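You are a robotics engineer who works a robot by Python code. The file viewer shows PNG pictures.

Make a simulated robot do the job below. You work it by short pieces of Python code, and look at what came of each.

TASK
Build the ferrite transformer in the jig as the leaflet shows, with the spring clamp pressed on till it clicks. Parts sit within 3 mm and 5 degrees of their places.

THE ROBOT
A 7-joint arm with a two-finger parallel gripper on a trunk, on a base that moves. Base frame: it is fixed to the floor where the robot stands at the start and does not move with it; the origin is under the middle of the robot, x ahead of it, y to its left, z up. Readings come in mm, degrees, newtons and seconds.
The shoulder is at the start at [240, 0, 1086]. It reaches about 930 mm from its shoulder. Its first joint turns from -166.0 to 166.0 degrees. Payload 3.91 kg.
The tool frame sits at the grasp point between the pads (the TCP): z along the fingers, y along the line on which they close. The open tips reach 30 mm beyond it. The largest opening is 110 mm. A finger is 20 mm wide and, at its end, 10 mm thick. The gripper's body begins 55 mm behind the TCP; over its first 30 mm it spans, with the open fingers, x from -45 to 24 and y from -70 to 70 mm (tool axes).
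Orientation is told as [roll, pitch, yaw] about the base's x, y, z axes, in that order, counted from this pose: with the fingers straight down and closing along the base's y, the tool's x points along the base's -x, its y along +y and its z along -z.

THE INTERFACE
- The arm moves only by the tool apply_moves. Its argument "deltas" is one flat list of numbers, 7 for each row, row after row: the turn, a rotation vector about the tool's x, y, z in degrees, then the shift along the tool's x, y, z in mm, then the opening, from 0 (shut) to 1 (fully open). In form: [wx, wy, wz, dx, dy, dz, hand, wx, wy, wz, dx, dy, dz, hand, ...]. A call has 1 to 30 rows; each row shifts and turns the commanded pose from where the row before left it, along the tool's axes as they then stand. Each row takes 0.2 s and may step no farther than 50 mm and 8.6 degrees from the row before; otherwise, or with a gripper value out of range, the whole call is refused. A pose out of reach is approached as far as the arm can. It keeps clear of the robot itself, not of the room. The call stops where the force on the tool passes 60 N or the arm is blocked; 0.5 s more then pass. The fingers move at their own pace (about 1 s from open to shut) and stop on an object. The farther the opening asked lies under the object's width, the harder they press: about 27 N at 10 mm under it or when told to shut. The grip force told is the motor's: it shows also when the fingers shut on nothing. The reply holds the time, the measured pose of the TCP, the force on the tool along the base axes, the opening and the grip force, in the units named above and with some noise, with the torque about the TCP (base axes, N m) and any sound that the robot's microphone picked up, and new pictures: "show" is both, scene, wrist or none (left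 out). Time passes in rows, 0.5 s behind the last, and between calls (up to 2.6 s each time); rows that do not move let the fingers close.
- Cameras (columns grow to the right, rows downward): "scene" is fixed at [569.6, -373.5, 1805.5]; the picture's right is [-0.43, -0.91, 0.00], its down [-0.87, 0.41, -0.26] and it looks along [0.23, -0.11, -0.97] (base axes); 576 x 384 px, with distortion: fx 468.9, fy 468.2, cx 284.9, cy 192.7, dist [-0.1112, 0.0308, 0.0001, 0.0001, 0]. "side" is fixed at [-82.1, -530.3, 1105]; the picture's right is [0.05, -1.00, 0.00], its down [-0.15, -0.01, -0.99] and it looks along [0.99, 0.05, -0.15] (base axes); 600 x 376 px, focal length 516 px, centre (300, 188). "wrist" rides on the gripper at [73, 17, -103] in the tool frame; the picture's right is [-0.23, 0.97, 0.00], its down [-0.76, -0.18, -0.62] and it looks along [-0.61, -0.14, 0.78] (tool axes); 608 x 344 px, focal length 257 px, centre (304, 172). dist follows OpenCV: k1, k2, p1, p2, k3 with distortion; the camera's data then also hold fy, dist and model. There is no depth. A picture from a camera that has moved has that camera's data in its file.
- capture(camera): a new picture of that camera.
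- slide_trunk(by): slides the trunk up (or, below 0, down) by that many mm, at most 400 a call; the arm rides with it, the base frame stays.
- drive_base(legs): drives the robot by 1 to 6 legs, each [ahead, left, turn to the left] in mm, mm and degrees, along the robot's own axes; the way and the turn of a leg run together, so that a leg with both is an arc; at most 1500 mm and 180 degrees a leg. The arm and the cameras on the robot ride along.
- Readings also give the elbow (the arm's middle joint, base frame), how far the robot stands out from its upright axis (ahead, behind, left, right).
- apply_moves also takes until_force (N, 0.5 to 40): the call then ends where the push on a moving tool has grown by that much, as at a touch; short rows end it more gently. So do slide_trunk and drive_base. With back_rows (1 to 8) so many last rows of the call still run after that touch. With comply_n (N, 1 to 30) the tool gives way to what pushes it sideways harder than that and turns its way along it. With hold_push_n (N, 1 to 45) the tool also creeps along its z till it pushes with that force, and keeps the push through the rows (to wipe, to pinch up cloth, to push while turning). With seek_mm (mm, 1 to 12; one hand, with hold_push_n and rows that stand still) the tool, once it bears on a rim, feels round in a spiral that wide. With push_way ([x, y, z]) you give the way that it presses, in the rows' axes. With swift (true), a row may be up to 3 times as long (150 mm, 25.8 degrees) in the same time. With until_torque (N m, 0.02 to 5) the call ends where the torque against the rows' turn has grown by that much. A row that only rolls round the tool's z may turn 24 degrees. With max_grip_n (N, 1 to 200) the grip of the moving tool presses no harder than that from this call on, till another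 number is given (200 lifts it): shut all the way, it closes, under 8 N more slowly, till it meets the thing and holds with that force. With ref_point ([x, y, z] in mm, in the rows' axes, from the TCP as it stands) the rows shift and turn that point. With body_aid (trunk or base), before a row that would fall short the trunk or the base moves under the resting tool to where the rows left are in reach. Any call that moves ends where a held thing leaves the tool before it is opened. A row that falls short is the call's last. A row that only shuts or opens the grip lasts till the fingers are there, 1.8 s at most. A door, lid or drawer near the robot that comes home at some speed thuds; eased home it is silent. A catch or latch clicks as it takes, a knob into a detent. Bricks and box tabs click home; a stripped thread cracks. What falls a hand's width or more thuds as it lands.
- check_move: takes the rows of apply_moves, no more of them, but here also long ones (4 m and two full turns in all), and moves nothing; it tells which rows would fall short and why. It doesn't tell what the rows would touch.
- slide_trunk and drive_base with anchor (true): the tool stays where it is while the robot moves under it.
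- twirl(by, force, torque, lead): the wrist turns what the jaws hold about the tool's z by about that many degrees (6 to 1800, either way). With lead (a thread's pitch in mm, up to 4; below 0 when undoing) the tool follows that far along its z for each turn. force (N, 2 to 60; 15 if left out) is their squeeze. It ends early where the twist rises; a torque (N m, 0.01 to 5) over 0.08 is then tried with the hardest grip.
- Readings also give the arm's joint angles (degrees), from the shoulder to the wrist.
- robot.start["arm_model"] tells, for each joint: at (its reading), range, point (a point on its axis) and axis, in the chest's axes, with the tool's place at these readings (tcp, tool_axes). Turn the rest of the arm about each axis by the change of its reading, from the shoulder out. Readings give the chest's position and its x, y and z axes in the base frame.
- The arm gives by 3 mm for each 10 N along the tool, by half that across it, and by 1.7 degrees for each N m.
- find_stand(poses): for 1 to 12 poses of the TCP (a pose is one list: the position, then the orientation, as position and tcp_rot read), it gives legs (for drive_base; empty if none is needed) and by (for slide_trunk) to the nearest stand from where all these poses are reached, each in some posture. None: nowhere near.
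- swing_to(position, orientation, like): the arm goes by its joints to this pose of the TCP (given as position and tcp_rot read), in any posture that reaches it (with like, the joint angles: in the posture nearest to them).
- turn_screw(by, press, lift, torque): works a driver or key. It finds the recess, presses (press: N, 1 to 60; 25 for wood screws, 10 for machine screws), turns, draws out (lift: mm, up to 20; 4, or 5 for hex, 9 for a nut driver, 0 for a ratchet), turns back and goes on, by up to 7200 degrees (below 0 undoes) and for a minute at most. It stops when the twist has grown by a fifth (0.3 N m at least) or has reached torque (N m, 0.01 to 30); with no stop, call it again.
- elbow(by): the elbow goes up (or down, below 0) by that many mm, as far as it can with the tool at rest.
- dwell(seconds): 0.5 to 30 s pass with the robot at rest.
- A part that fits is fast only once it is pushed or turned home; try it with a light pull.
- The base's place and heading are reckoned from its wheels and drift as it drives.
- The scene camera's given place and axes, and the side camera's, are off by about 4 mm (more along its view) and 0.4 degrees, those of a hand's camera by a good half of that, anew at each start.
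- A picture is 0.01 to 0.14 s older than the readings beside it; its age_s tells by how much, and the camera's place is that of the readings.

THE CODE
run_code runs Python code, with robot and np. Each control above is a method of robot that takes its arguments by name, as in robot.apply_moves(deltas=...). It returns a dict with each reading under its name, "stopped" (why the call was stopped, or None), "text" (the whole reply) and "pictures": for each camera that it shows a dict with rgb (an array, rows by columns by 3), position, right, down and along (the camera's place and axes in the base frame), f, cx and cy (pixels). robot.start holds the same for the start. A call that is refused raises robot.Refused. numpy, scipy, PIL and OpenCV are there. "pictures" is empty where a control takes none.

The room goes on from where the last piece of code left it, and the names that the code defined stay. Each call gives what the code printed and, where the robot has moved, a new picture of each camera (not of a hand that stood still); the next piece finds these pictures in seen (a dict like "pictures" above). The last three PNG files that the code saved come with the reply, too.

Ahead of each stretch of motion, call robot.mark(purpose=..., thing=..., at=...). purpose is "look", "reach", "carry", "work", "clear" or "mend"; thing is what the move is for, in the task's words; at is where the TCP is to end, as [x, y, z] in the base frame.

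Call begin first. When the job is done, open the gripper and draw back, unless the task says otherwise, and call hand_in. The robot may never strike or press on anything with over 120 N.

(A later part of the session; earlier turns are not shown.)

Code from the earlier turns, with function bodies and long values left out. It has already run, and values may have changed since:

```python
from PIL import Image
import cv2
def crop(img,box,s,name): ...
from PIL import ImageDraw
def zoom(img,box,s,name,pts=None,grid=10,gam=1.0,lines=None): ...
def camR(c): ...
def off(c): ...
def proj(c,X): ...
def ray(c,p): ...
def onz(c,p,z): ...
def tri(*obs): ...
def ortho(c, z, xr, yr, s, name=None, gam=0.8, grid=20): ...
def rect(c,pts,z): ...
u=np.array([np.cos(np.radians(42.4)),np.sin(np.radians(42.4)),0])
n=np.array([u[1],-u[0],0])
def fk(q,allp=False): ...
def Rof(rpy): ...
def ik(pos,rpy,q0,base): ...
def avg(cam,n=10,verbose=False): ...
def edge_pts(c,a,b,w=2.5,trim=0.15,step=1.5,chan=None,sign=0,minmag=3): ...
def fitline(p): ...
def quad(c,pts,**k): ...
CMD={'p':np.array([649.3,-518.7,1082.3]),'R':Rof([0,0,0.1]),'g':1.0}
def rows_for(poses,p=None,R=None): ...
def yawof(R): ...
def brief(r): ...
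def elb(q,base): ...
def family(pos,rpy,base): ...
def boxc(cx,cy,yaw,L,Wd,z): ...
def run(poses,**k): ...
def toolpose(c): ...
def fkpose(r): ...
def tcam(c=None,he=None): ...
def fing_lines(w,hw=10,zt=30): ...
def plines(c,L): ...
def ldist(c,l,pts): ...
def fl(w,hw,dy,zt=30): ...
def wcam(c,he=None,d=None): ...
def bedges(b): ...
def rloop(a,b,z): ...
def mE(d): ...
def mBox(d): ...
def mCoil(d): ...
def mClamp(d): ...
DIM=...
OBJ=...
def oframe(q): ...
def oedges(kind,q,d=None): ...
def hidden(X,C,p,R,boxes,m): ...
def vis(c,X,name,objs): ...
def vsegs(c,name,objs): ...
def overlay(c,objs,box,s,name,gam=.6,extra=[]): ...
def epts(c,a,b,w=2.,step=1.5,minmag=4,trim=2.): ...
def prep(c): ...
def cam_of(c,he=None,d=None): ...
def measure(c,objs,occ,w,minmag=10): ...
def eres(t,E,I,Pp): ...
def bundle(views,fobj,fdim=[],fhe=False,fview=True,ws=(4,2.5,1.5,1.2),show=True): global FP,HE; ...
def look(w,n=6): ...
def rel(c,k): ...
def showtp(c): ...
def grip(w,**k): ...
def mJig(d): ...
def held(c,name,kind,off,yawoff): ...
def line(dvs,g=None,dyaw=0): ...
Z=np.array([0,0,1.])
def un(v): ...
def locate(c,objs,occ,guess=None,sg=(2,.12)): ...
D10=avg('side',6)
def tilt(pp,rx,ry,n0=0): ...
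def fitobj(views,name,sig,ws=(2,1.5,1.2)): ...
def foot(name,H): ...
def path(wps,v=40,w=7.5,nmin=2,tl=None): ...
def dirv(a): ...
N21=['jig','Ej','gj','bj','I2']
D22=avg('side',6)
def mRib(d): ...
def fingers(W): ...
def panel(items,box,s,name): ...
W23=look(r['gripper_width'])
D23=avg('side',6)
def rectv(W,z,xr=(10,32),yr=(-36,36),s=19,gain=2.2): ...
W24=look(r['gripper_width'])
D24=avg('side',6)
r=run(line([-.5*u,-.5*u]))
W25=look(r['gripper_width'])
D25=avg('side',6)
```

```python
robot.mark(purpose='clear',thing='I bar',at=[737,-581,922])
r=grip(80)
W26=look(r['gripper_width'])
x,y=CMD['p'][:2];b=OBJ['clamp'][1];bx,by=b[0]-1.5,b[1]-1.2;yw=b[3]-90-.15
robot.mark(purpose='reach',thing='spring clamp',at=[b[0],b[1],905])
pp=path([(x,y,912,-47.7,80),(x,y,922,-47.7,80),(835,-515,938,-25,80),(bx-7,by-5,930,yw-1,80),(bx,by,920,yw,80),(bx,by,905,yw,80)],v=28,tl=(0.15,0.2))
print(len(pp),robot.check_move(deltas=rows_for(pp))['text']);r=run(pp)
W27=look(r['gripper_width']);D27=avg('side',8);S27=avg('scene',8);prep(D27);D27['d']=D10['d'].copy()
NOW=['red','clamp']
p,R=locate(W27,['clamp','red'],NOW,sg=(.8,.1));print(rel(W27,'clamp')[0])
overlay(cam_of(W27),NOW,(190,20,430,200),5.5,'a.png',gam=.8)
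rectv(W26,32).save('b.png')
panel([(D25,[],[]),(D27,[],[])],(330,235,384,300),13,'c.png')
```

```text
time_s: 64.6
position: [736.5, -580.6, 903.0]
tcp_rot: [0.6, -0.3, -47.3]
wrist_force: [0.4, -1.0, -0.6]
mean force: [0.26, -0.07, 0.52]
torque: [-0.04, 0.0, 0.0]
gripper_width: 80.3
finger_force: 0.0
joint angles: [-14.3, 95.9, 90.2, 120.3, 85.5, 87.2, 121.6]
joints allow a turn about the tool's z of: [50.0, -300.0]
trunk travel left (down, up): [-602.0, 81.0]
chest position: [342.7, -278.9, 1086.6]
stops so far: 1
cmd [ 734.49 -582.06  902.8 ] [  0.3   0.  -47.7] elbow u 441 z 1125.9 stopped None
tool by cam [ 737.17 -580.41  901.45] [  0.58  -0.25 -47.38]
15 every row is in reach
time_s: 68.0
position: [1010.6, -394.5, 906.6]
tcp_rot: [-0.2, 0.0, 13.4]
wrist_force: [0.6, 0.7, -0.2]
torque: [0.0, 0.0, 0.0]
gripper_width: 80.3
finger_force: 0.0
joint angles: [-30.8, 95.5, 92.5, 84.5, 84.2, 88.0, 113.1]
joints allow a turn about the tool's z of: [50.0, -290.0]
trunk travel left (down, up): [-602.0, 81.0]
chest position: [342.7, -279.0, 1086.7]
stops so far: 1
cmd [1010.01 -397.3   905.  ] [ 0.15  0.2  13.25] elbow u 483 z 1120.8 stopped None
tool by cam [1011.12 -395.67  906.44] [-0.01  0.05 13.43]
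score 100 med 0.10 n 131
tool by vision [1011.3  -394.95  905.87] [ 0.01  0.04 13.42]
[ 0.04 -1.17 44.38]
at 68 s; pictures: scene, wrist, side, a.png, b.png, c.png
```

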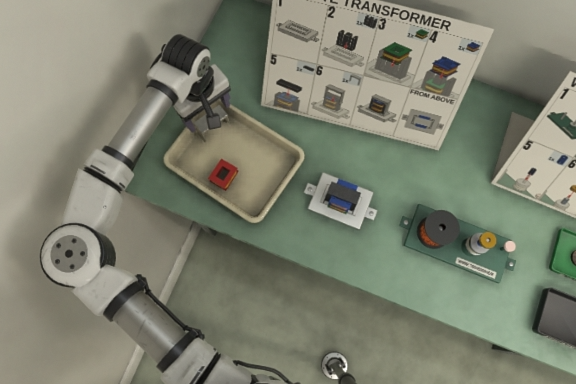

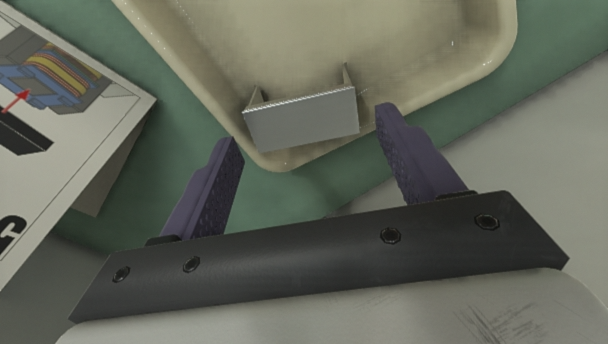

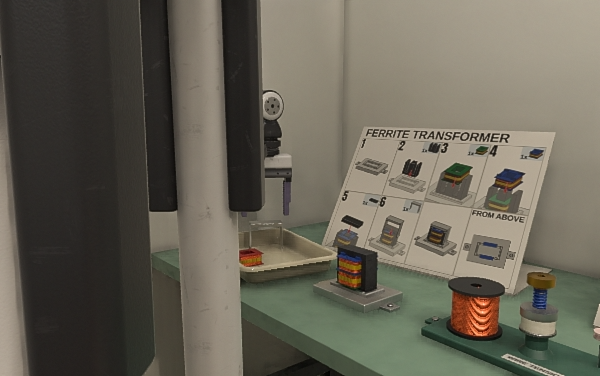

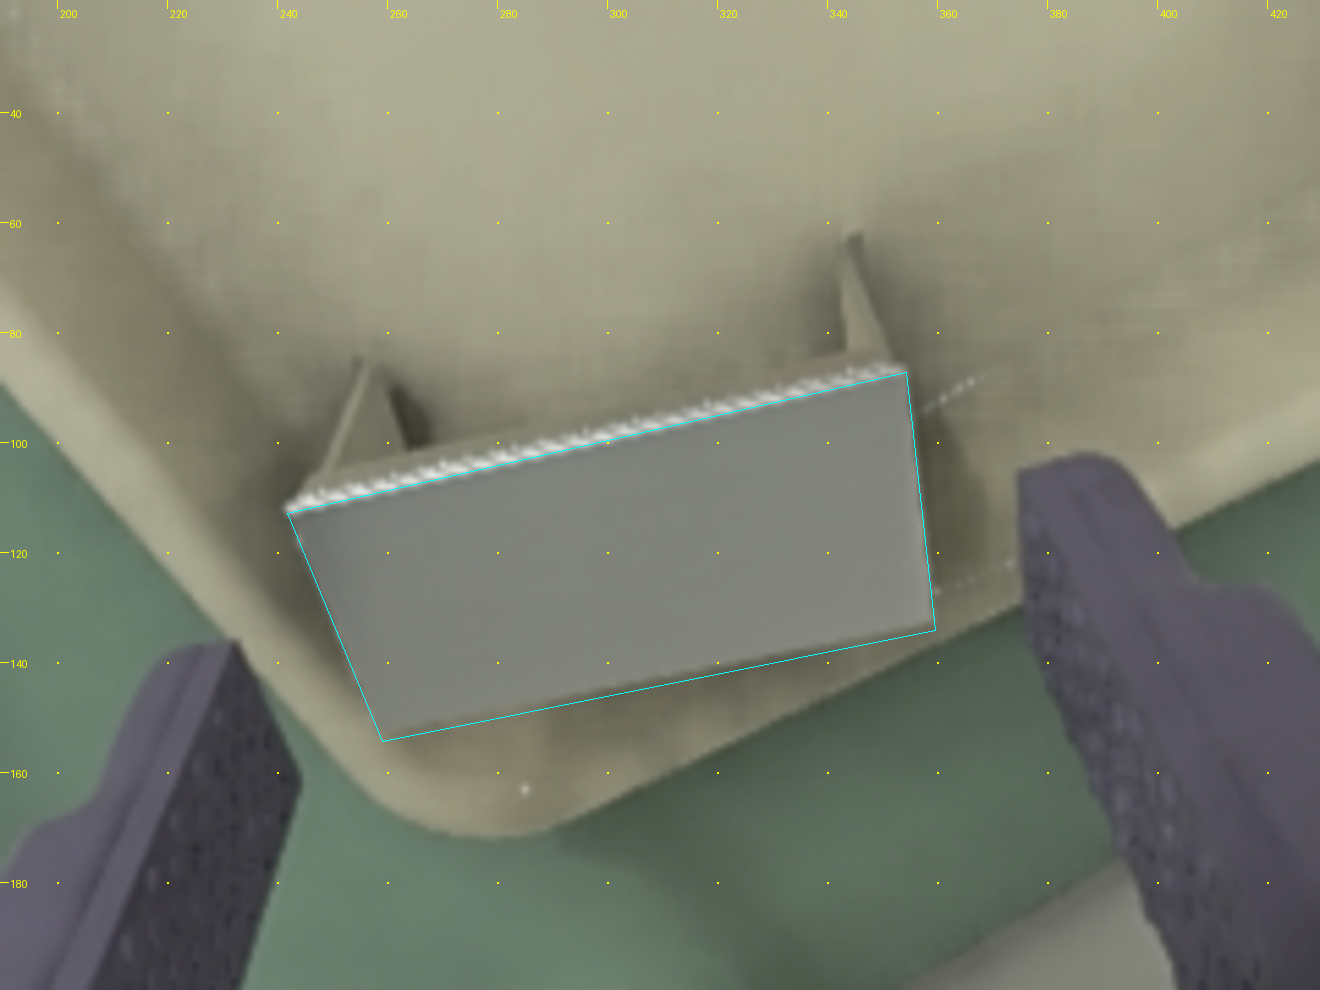

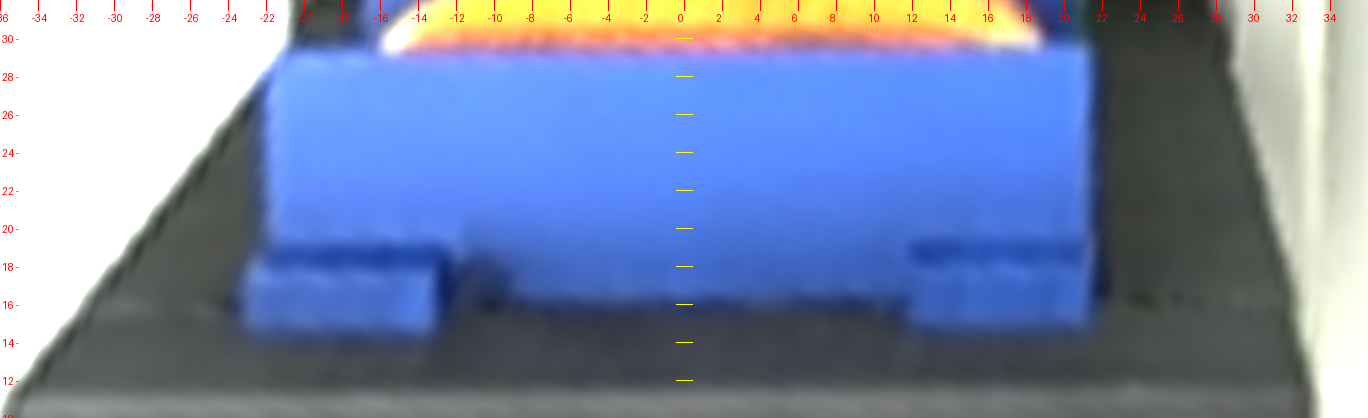

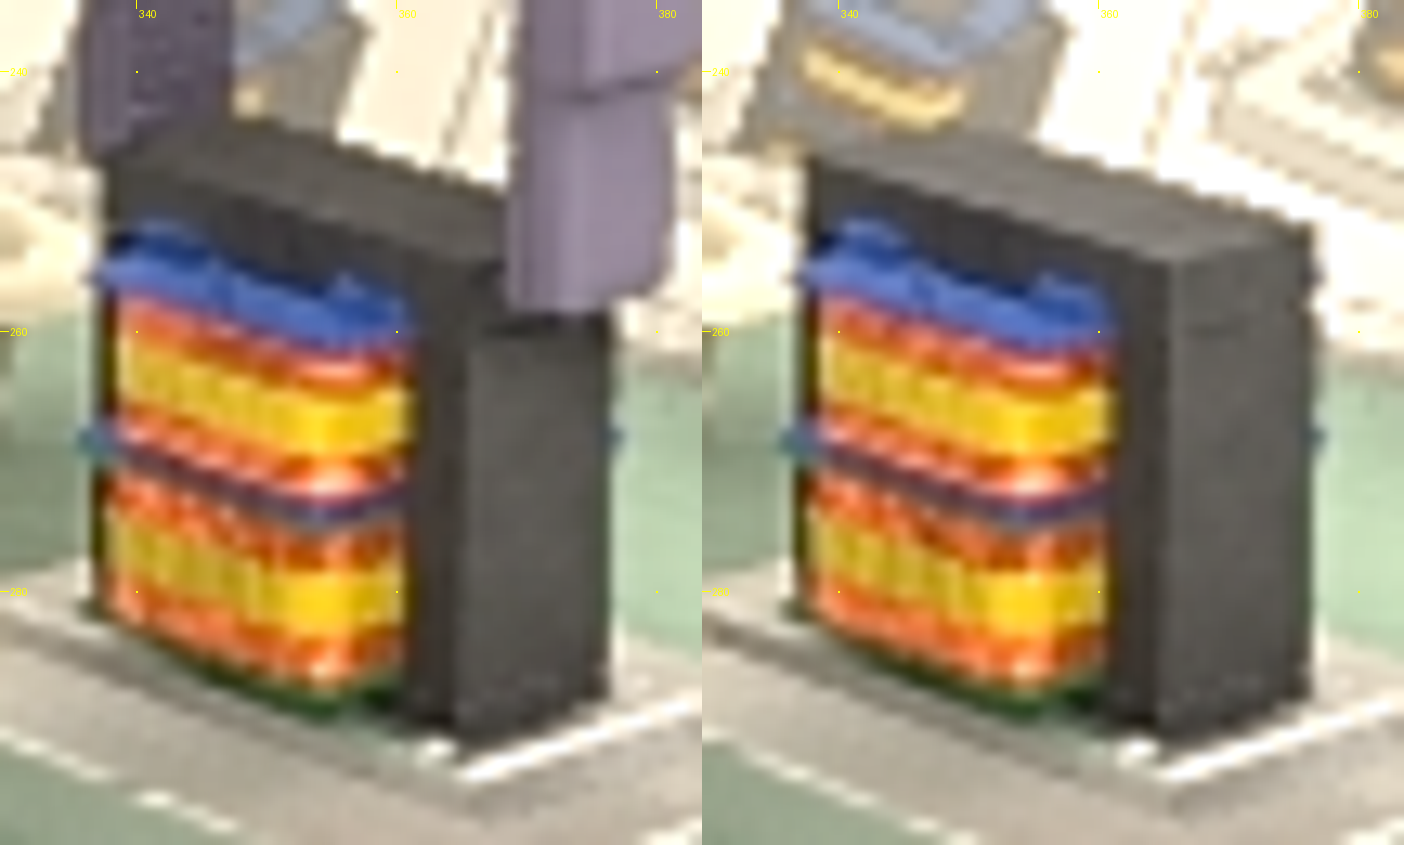

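```python
robot.mark(purpose='reach',thing='spring clamp',at=[1010.5,-396.3,879])
sv=-1.2*dirv(13.4)-1.0*dirv(103.4)
r=run(line([sv*.6-4*Z,sv*.4-8*Z,-8*Z,-5*Z,-2.5*Z]))
W28=look(r['gripper_width']);D28=avg('side',6)
rectv(W28,17,xr=(-22,42),yr=(-44,44),s=14,gain=1.5).save('a.png')
```

```text
time_s: 69.5
position: [1011.1, -395.2, 878.6]
tcp_rot: [-0.1, 0.0, 13.4]
wrist_force: [-0.1, -1.0, -1.0]
torque: [-0.05, -0.01, -0.01]
gripper_width: 80.3
finger_force: 0.0
joint angles: [-30.6, 93.6, 94.4, 84.9, 86.1, 85.9, 112.7]
joints allow a turn about the tool's z of: [60.0, -300.0]
trunk travel left (down, up): [-602.0, 81.0]
chest position: [342.7, -278.9, 1086.6]
stops so far: 1
cmd [1009.07 -398.55  877.5 ] [ 0.15  0.2  13.25] elbow u 482 z 1107.8 stopped None
tool by cam [1011.92 -397.    879.22] [-0.03 -0.01 13.41]
at 69 s; pictures: scene, wrist, side, a.png
```

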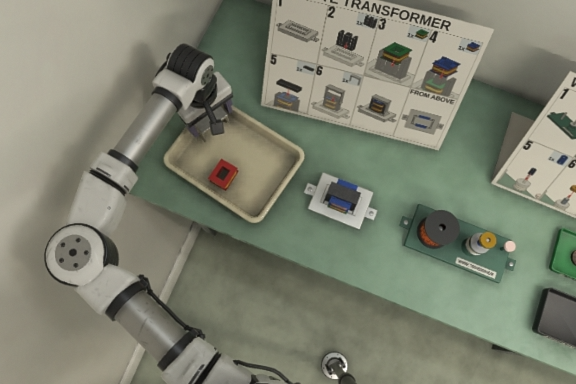

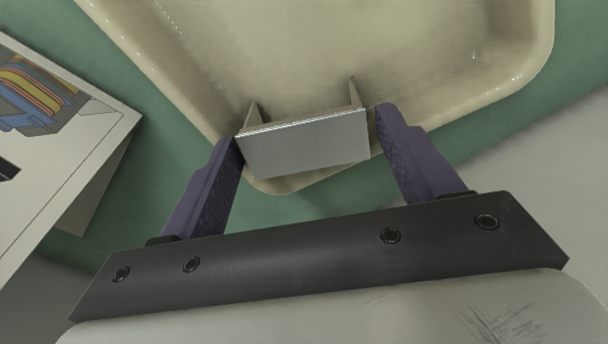

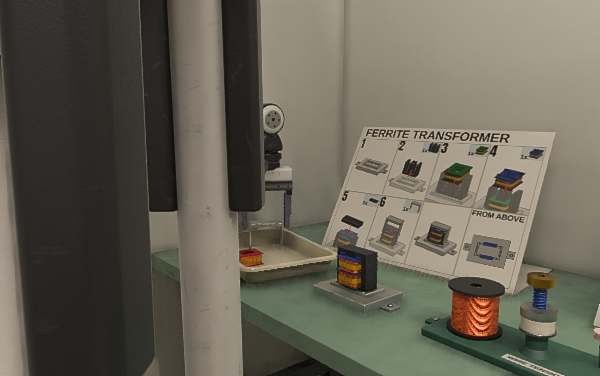

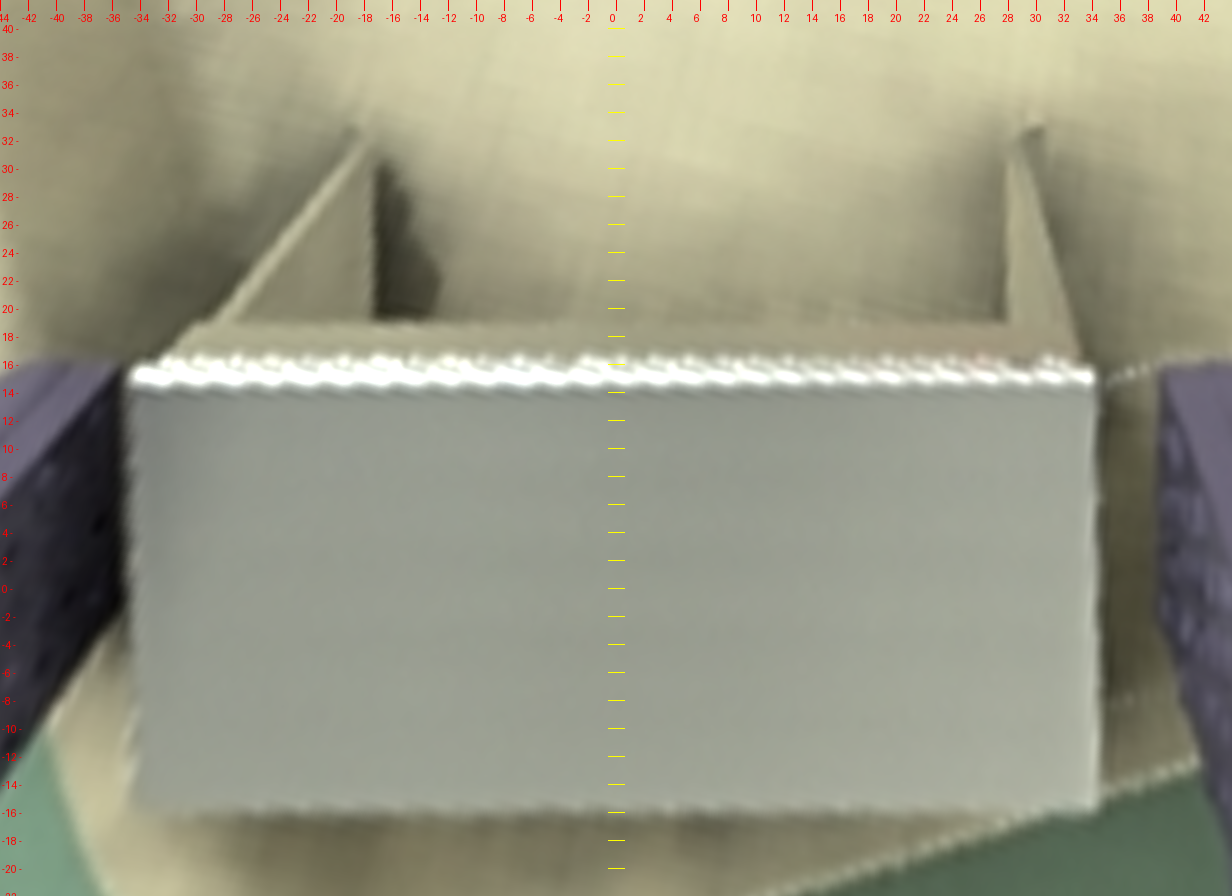

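```python
r=grip(57)
assert 64<r['gripper_width']<72
W29=look(r['gripper_width'])
robot.mark(purpose='carry',thing='spring clamp',at=[735.6,-579,962])
x,y=CMD['p'][:2];yw=yawof(CMD['R'])[2];jx,jy=734.3,-580.5
pp=path([(x,y,895,yw,57),(x,y,925,yw,57),(935,-447,968,yw-18,57),(748,-571,985,-45,57),(jx,jy,975,-47.85,57),(jx,jy,962,-47.85,57)],v=26,tl=(-.25,.1))
print(len(pp),robot.check_move(deltas=rows_for(pp))['text']);r=run(pp)
W30=look(r['gripper_width'],10);D30=avg('side',8);prep(D30);D30['d']=D10['d'].copy()
rectv(W29,17,xr=(-22,42),yr=(-44,44),s=14,gain=1.5).save('a.png')
zoom(W30['rgb'],(215,20,395,190),7,'b.png',gam=.7)
zoom(D30['rgb'],(315,185,405,305),9,'c.png',gam=.8)
```

```text
time_s: 70.2
position: [1011.2, -395.2, 878.4]
tcp_rot: [-0.1, 0.0, 13.4]
wrist_force: [-0.4, 0.5, 0.4]
mean force: [-0.11, -0.02, 0.09]
torque: [0.03, 0.02, -0.01]
gripper_width: 68.5
finger_force: 27.1
joint angles: [-30.6, 93.6, 94.4, 84.8, 86.1, 85.9, 112.7]
joints allow a turn about the tool's z of: [60.0, -300.0]
trunk travel left (down, up): [-602.0, 81.0]
chest position: [342.7, -278.9, 1086.6]
stops so far: 1
cmd [1009.07 -398.55  877.5 ] [ 0.15  0.2  13.25] elbow u 482 z 1107.8 stopped None
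tool by cam [1012.02 -397.08  879.12] [-0.01 -0.01 13.41]
17 every row is in reach
time_s: 74.0
position: [735.2, -580.5, 962.5]
tcp_rot: [-0.1, -0.1, -47.7]
wrist_force: [-0.3, -0.5, -1.2]
torque: [0.0, 0.01, 0.01]
gripper_width: 68.5
finger_force: 26.8
joint angles: [-14.8, 100.6, 83.6, 118.8, 77.7, 90.3, 123.1]
joints allow a turn about the tool's z of: [50.0, -300.0]
trunk travel left (down, up): [-602.0, 81.0]
chest position: [342.8, -279.0, 1086.6]
stops so far: 1
cmd [ 734.3 -580.5  962. ] [ -0.25   0.1  -47.85] elbow u 433 z 1156.5 stopped None
tool by cam [ 736.53 -580.05  962.57] [  0.     0.02 -47.68]
at 74 s; pictures: scene, wrist, side, a.png, b.png, c.png
```

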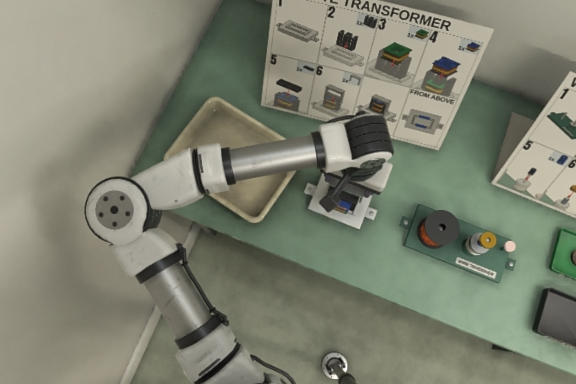

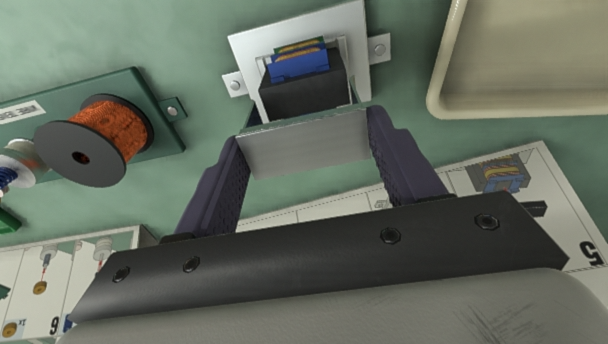

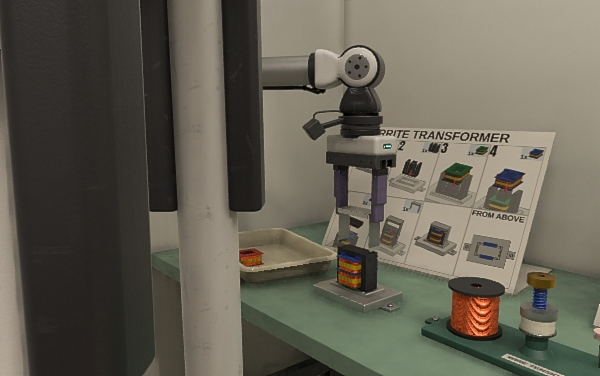

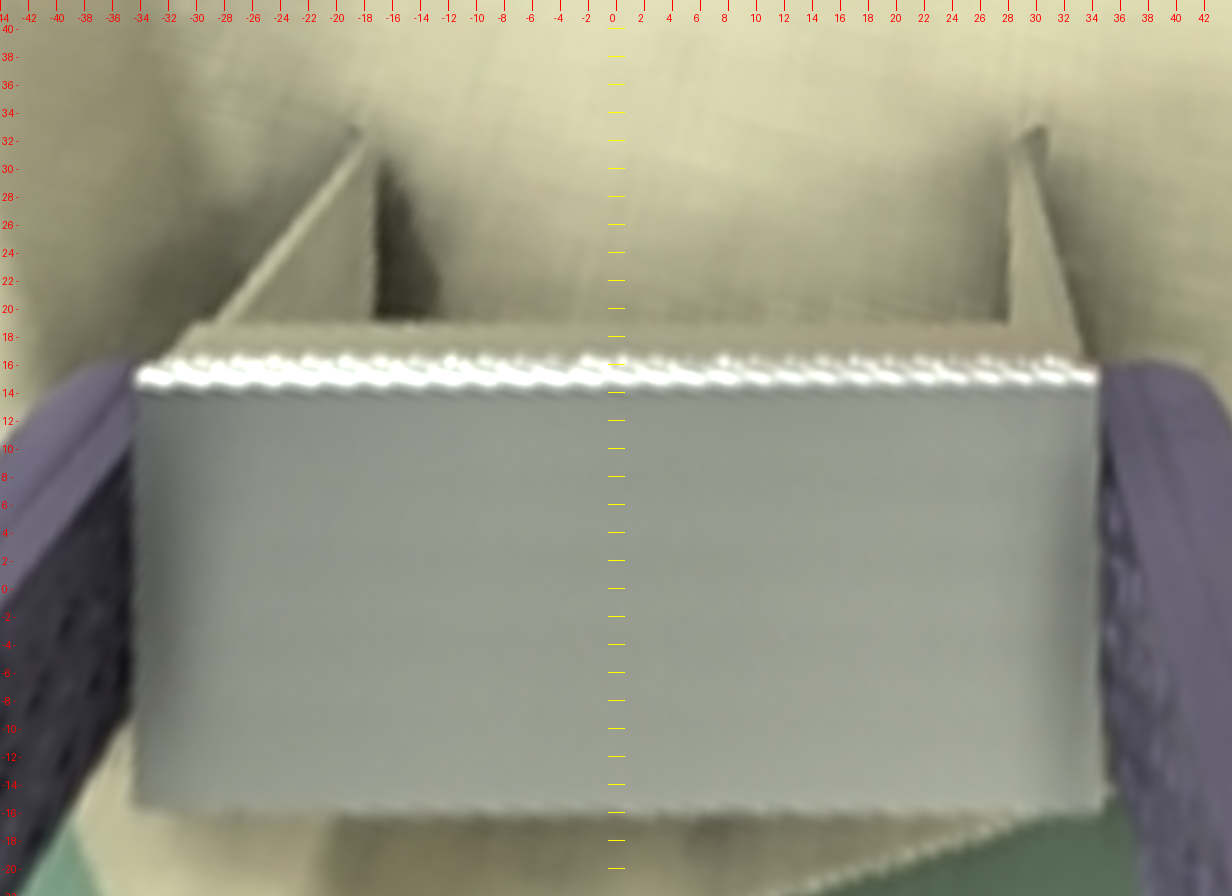

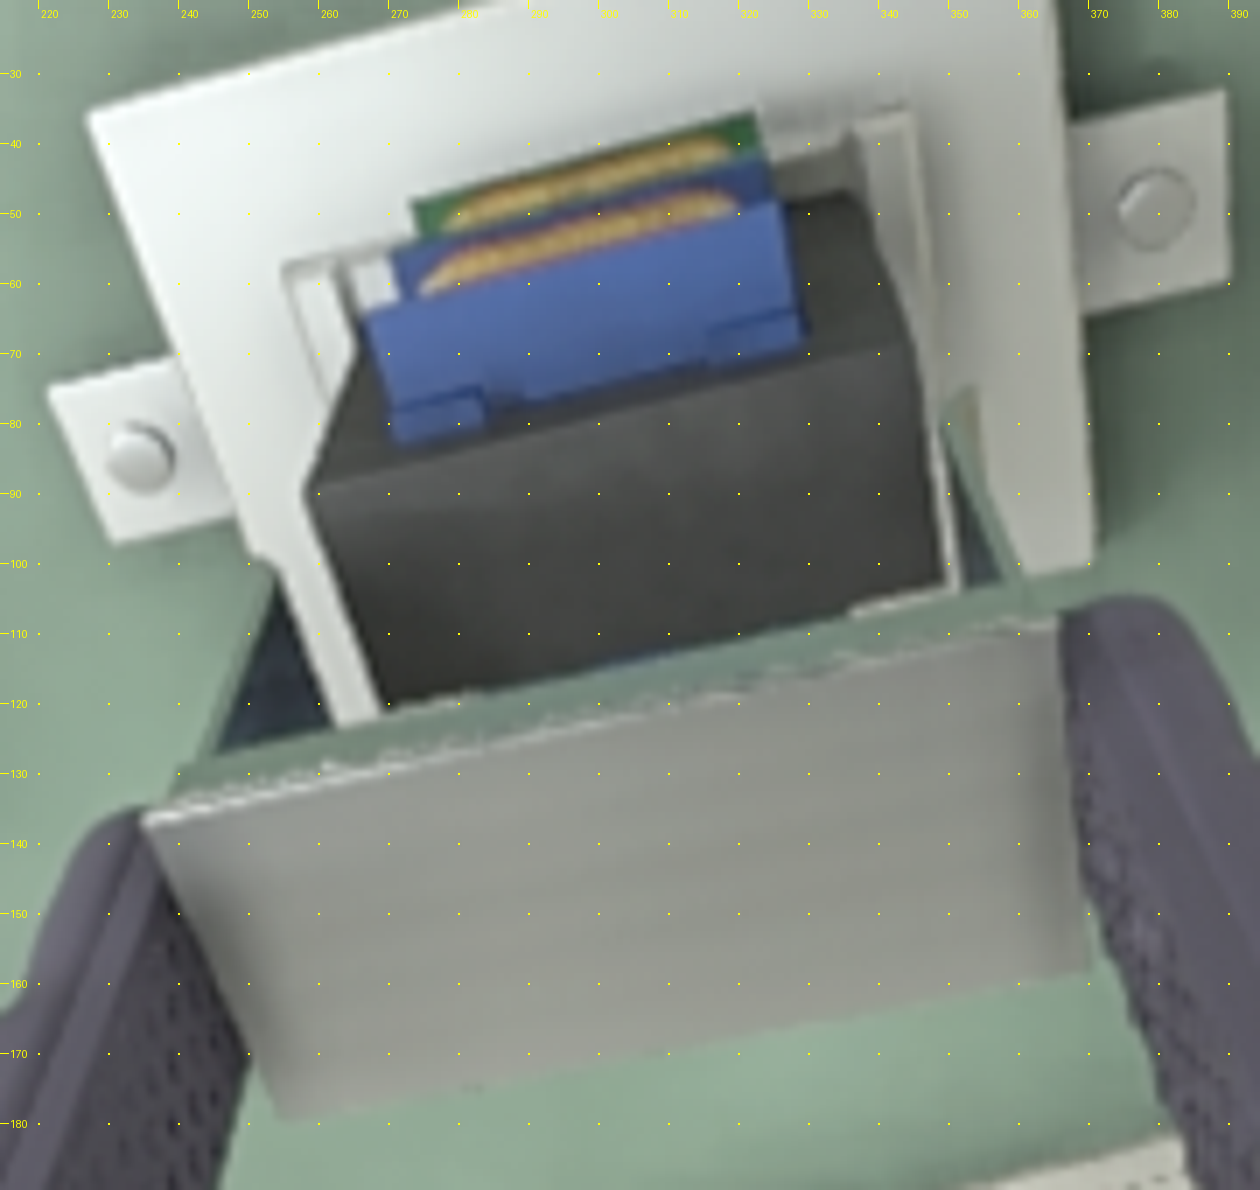

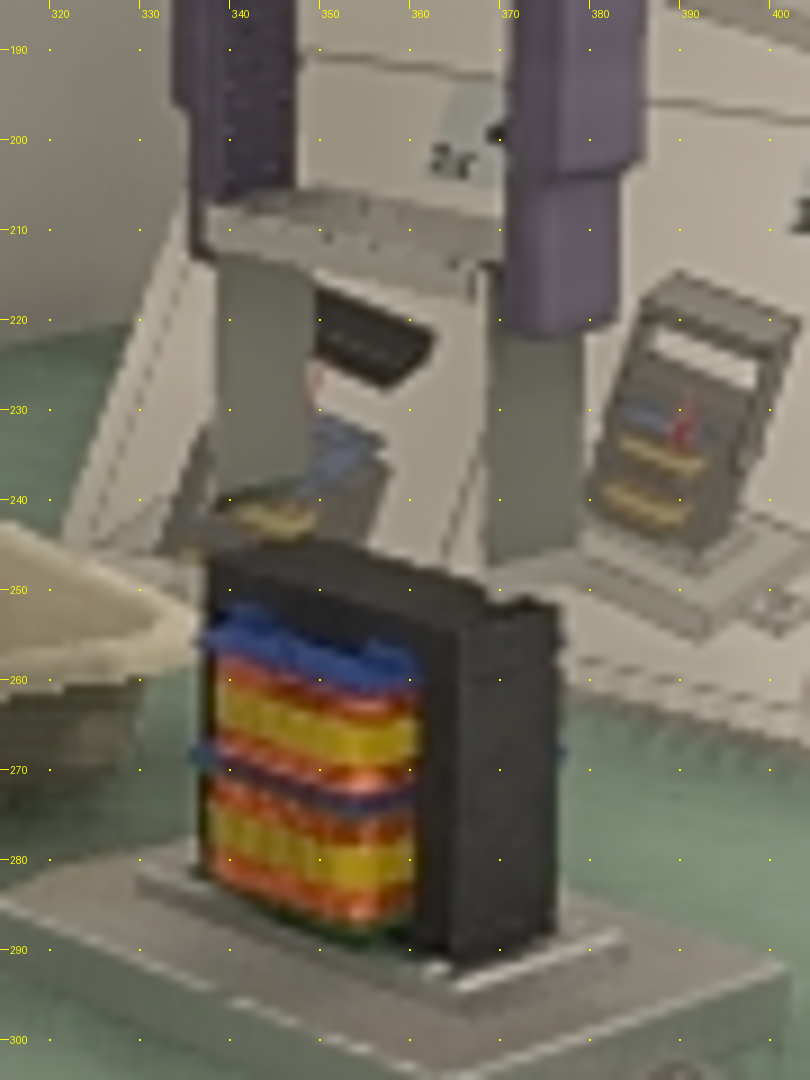

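```python
N30=['jig','Ej','gj','bj','Ij']
OBJ['Ij']=('bar',np.array([735.6,-579.2,879.2,42.45]))
p,R=locate(W26,['jig'],N30,sg=(1.,.1));fitobj([(W26,N30)],'Ij',[2,2,2,1]);print(rel(W26,'Ij')[0])
held(W30,'cl','clamp',[0,0,17],90);DIM['clamp']=np.array([69,31.5])
p,R=locate(W30,['jig'],N30+['cl'],sg=(.8,.1));fitobj([(W30,N30+['cl'])],'Ij',[2,2,.5,1]);a,B=rel(W30,'Ij');print(a,np.degrees(np.arctan2(B[0,0],B[1,0])))
rectv(W30,83,xr=(-22,30),yr=(-44,44),s=15,gain=1.6).save('a.png')
rectv(W30,17,xr=(-22,42),yr=(-44,44),s=14,gain=1.5).save('b.png')
```

```text
score 174 med 0.30 n 375
tool by vision [ 736.62 -580.58  901.87] [  0.6   -0.27 -47.48]
Ij [ 735.28 -578.87  878.71   42.67]
[ 2.27 -0.07 23.15]
score 173 med 0.20 n 320
tool by vision [ 735.71 -580.56  961.94] [ -0.02  -0.   -47.7 ]
Ij [ 735.25 -578.91  878.85   42.76]
[ 1.53  0.8  83.08] 0.45873611555175026
at 74 s; pictures: a.png, b.png
```

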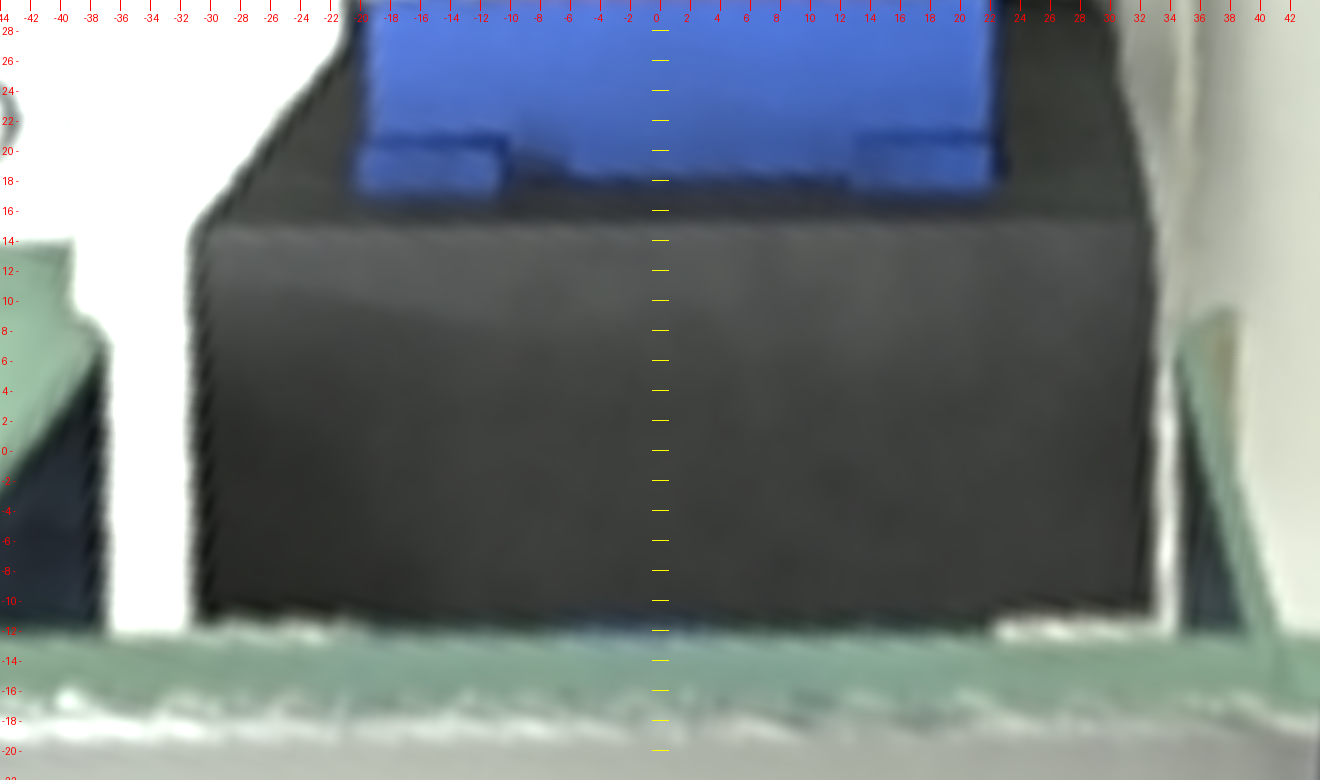

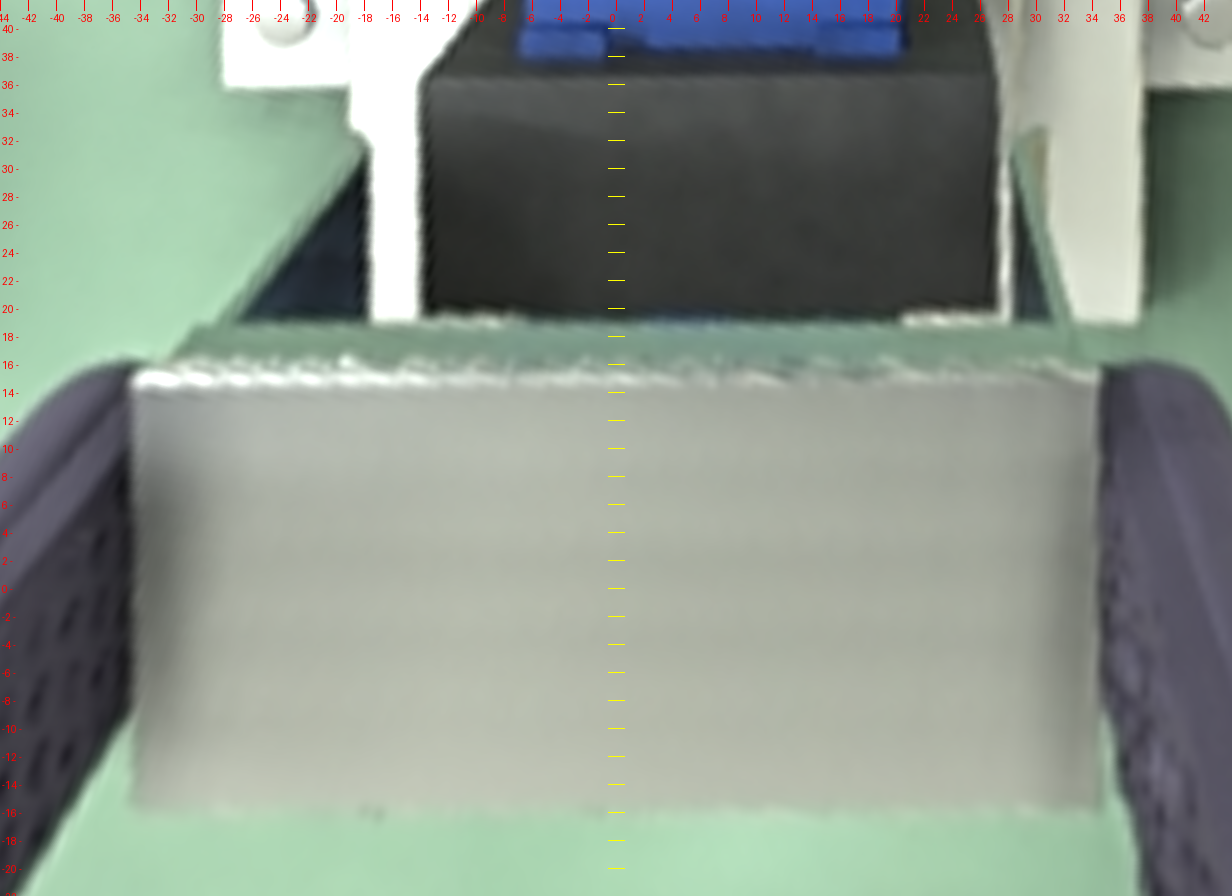

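```python
robot.mark(purpose='carry',thing='spring clamp',at=[735.3,-579,907])
sv=-1.5*n+.7*u
r=run(line([sv*.7-1*Z,sv*.3-1.5*Z]+[-2*Z]*7+[-4.8*Z]*8,dyaw=.25),until_force=7)
if r['stopped']: CMD['p'][2]=r['position'][2]
W31=look(r['gripper_width'],10);D31=avg('side',8);prep(D31);D31['d']=D10['d'].copy()
held(W31,'cl','clamp',[0,0,17],90)
p,R=locate(W31,['jig'],N30+['cl'],sg=(.8,.1));a,B=rel(W31,'Ij');print(a,np.degrees(np.arctan2(B[0,0],B[1,0])))
rectv(W31,a[2],xr=(-26,44),yr=(-44,44),s=14,gain=1.6).save('a.png')
zoom(D31['rgb'],(315,205,405,305),10,'c.png',gam=.8)
```

```text
time_s: 77.8
position: [735.4, -577.0, 905.6]
tcp_rot: [-0.1, -0.1, -47.7]
wrist_force: [-0.1, -0.8, 0.1]
torque: [-0.02, 0.01, -0.02]
gripper_width: 68.5
finger_force: 26.7
joint angles: [-15.0, 96.9, 90.1, 120.7, 84.1, 86.3, 122.2]
joints allow a turn about the tool's z of: [50.0, -300.0]
trunk travel left (down, up): [-602.0, 81.0]
chest position: [342.7, -279.0, 1086.6]
stops so far: 1
cmd [ 733.81 -578.92  907.1 ] [ -0.25   0.1  -47.6 ] elbow u 438 z 1129.2 stopped None
tool by cam [ 735.74 -576.78  906.46] [ -0.09  -0.1  -47.61]
score 162 med 0.30 n 345
tool by vision [ 735.1  -577.56  905.66] [ -0.09  -0.13 -47.71]
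[-1.04 -0.76 26.81] 0.4682651452811437
at 78 s; pictures: scene, wrist, side, a.png, c.png
```

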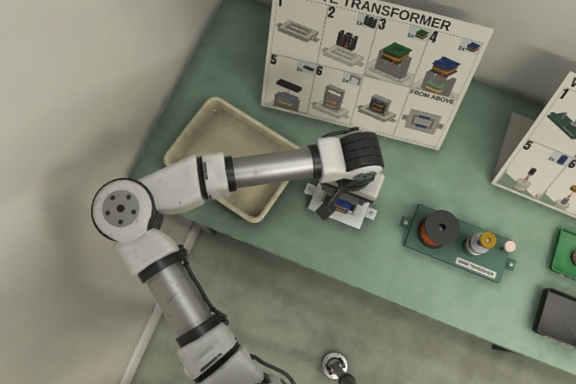

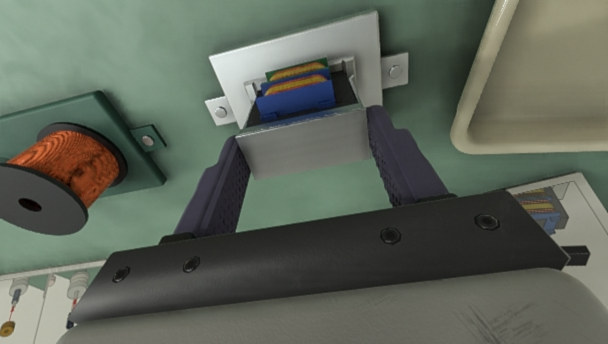

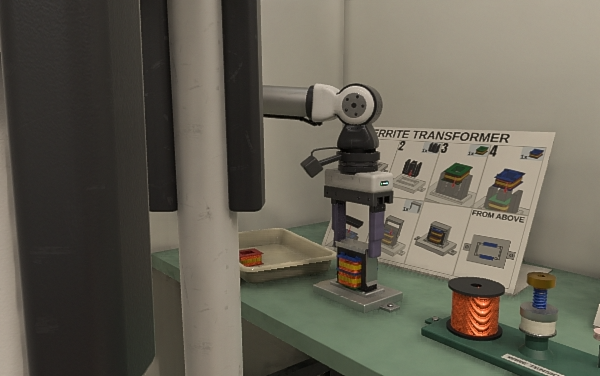

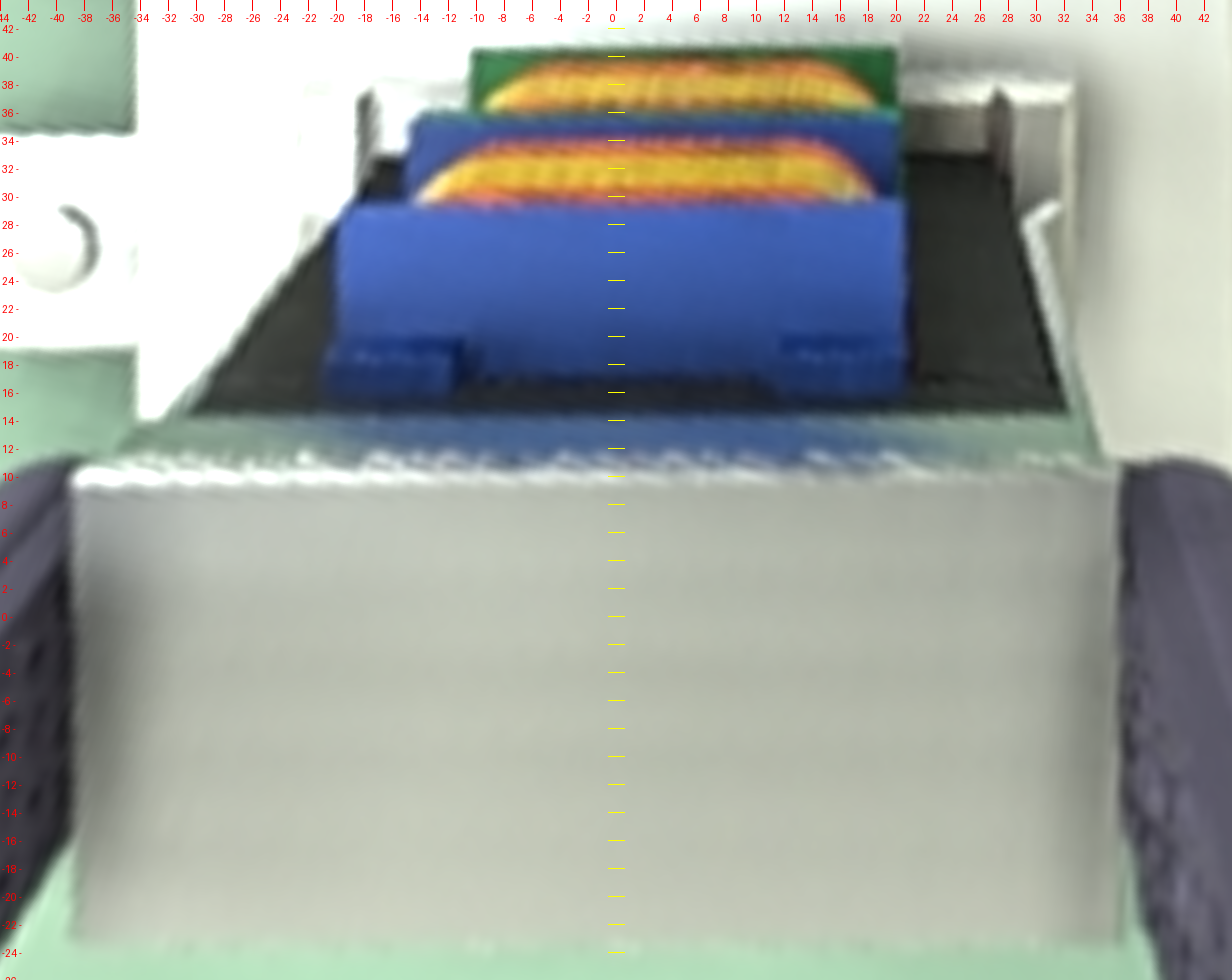

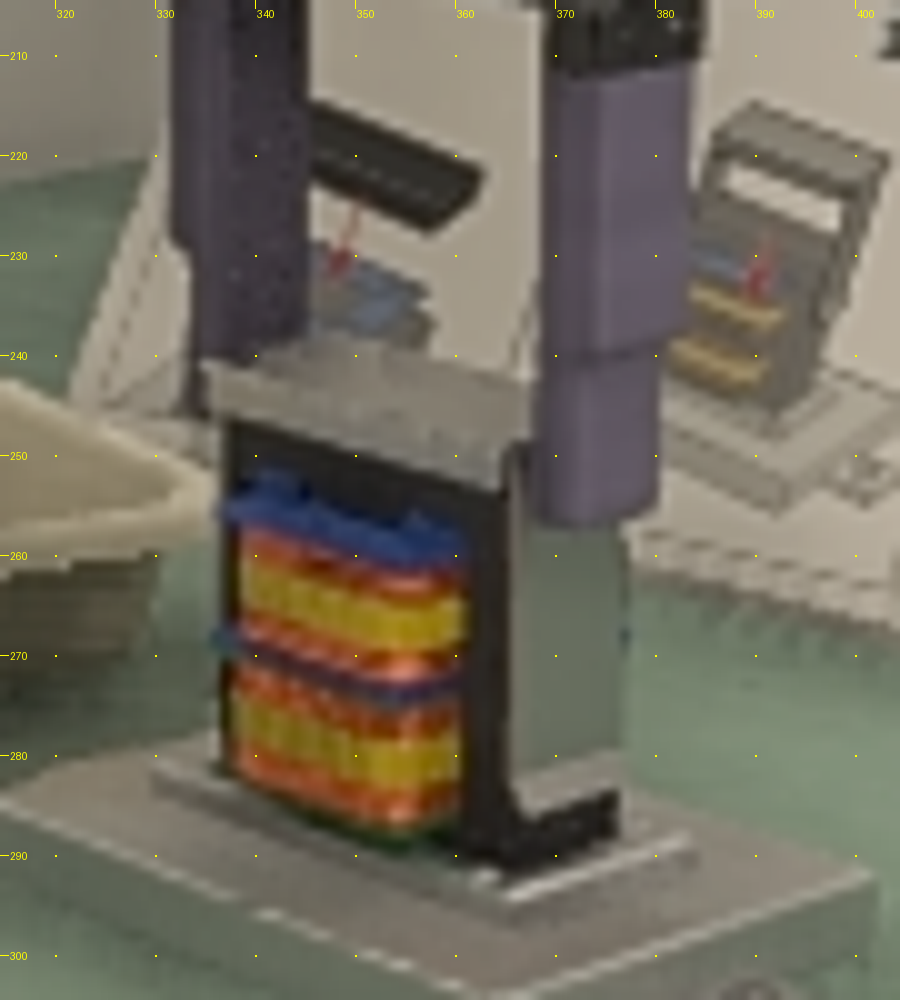

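```python
robot.mark(purpose='work',thing='spring clamp',at=[735.3,-578.8,897])
sv=.55*n-.4*u
r=run(line([sv-.5*Z]+[-1.2*Z]*11),until_force=8)
if r['stopped']: CMD['p'][2]=r['position'][2]
W32=look(r['gripper_width'],10);D32=avg('side',8);prep(D32);D32['d']=D10['d'].copy()
held(W32,'cl','clamp',[0,0,17],90)
p,R=locate(W32,['jig'],N30+['cl'],sg=(.8,.1));a,B=rel(W32,'Ij');print(a,np.degrees(np.arctan2(B[0,0],B[1,0])))
rectv(W32,24,xr=(-26,44),yr=(-44,44),s=14,gain=1.6).save('a.png')
zoom(D32['rgb'],(315,205,405,305),10,'c.png',gam=.8)
```

```text
time_s: 80.7
position: [736.0, -578.3, 898.5]
tcp_rot: [0.0, -0.1, -47.7]
wrist_force: [0.8, -0.8, 1.3]
torque: [-0.01, -0.06, 0.05]
gripper_width: 68.5
finger_force: 27.0
joint angles: [-14.7, 96.4, 91.0, 120.6, 85.0, 85.8, 122.1]
joints allow a turn about the tool's z of: [50.0, -300.0]
trunk travel left (down, up): [-602.0, 81.0]
chest position: [342.7, -278.9, 1086.5]
heard: snap
stops so far: 1
stopped in row 12: the force on the tool changed by as much as was asked; the commanded pose now lies on the row's line, as far along as the tool got
cmd [ 733.88 -579.6   893.4 ] [ -0.25   0.1  -47.6 ] elbow u 439 z 1125.7 stopped stopped in row 12: the force on the tool changed by as much as was asked; the commanded pose now lies on the row's line, as far along as the tool got
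tool by cam [ 736.09 -579.69  897.35] [ -0.02   0.04 -47.58]
score 160 med 0.10 n 255
tool by vision [ 736.92 -580.54  897.81] [ -0.01   0.01 -47.61]
[ 2.32 -0.13 18.96] 0.37388077187911817
at 81 s; pictures: scene, wrist, side, a.png, c.png
```

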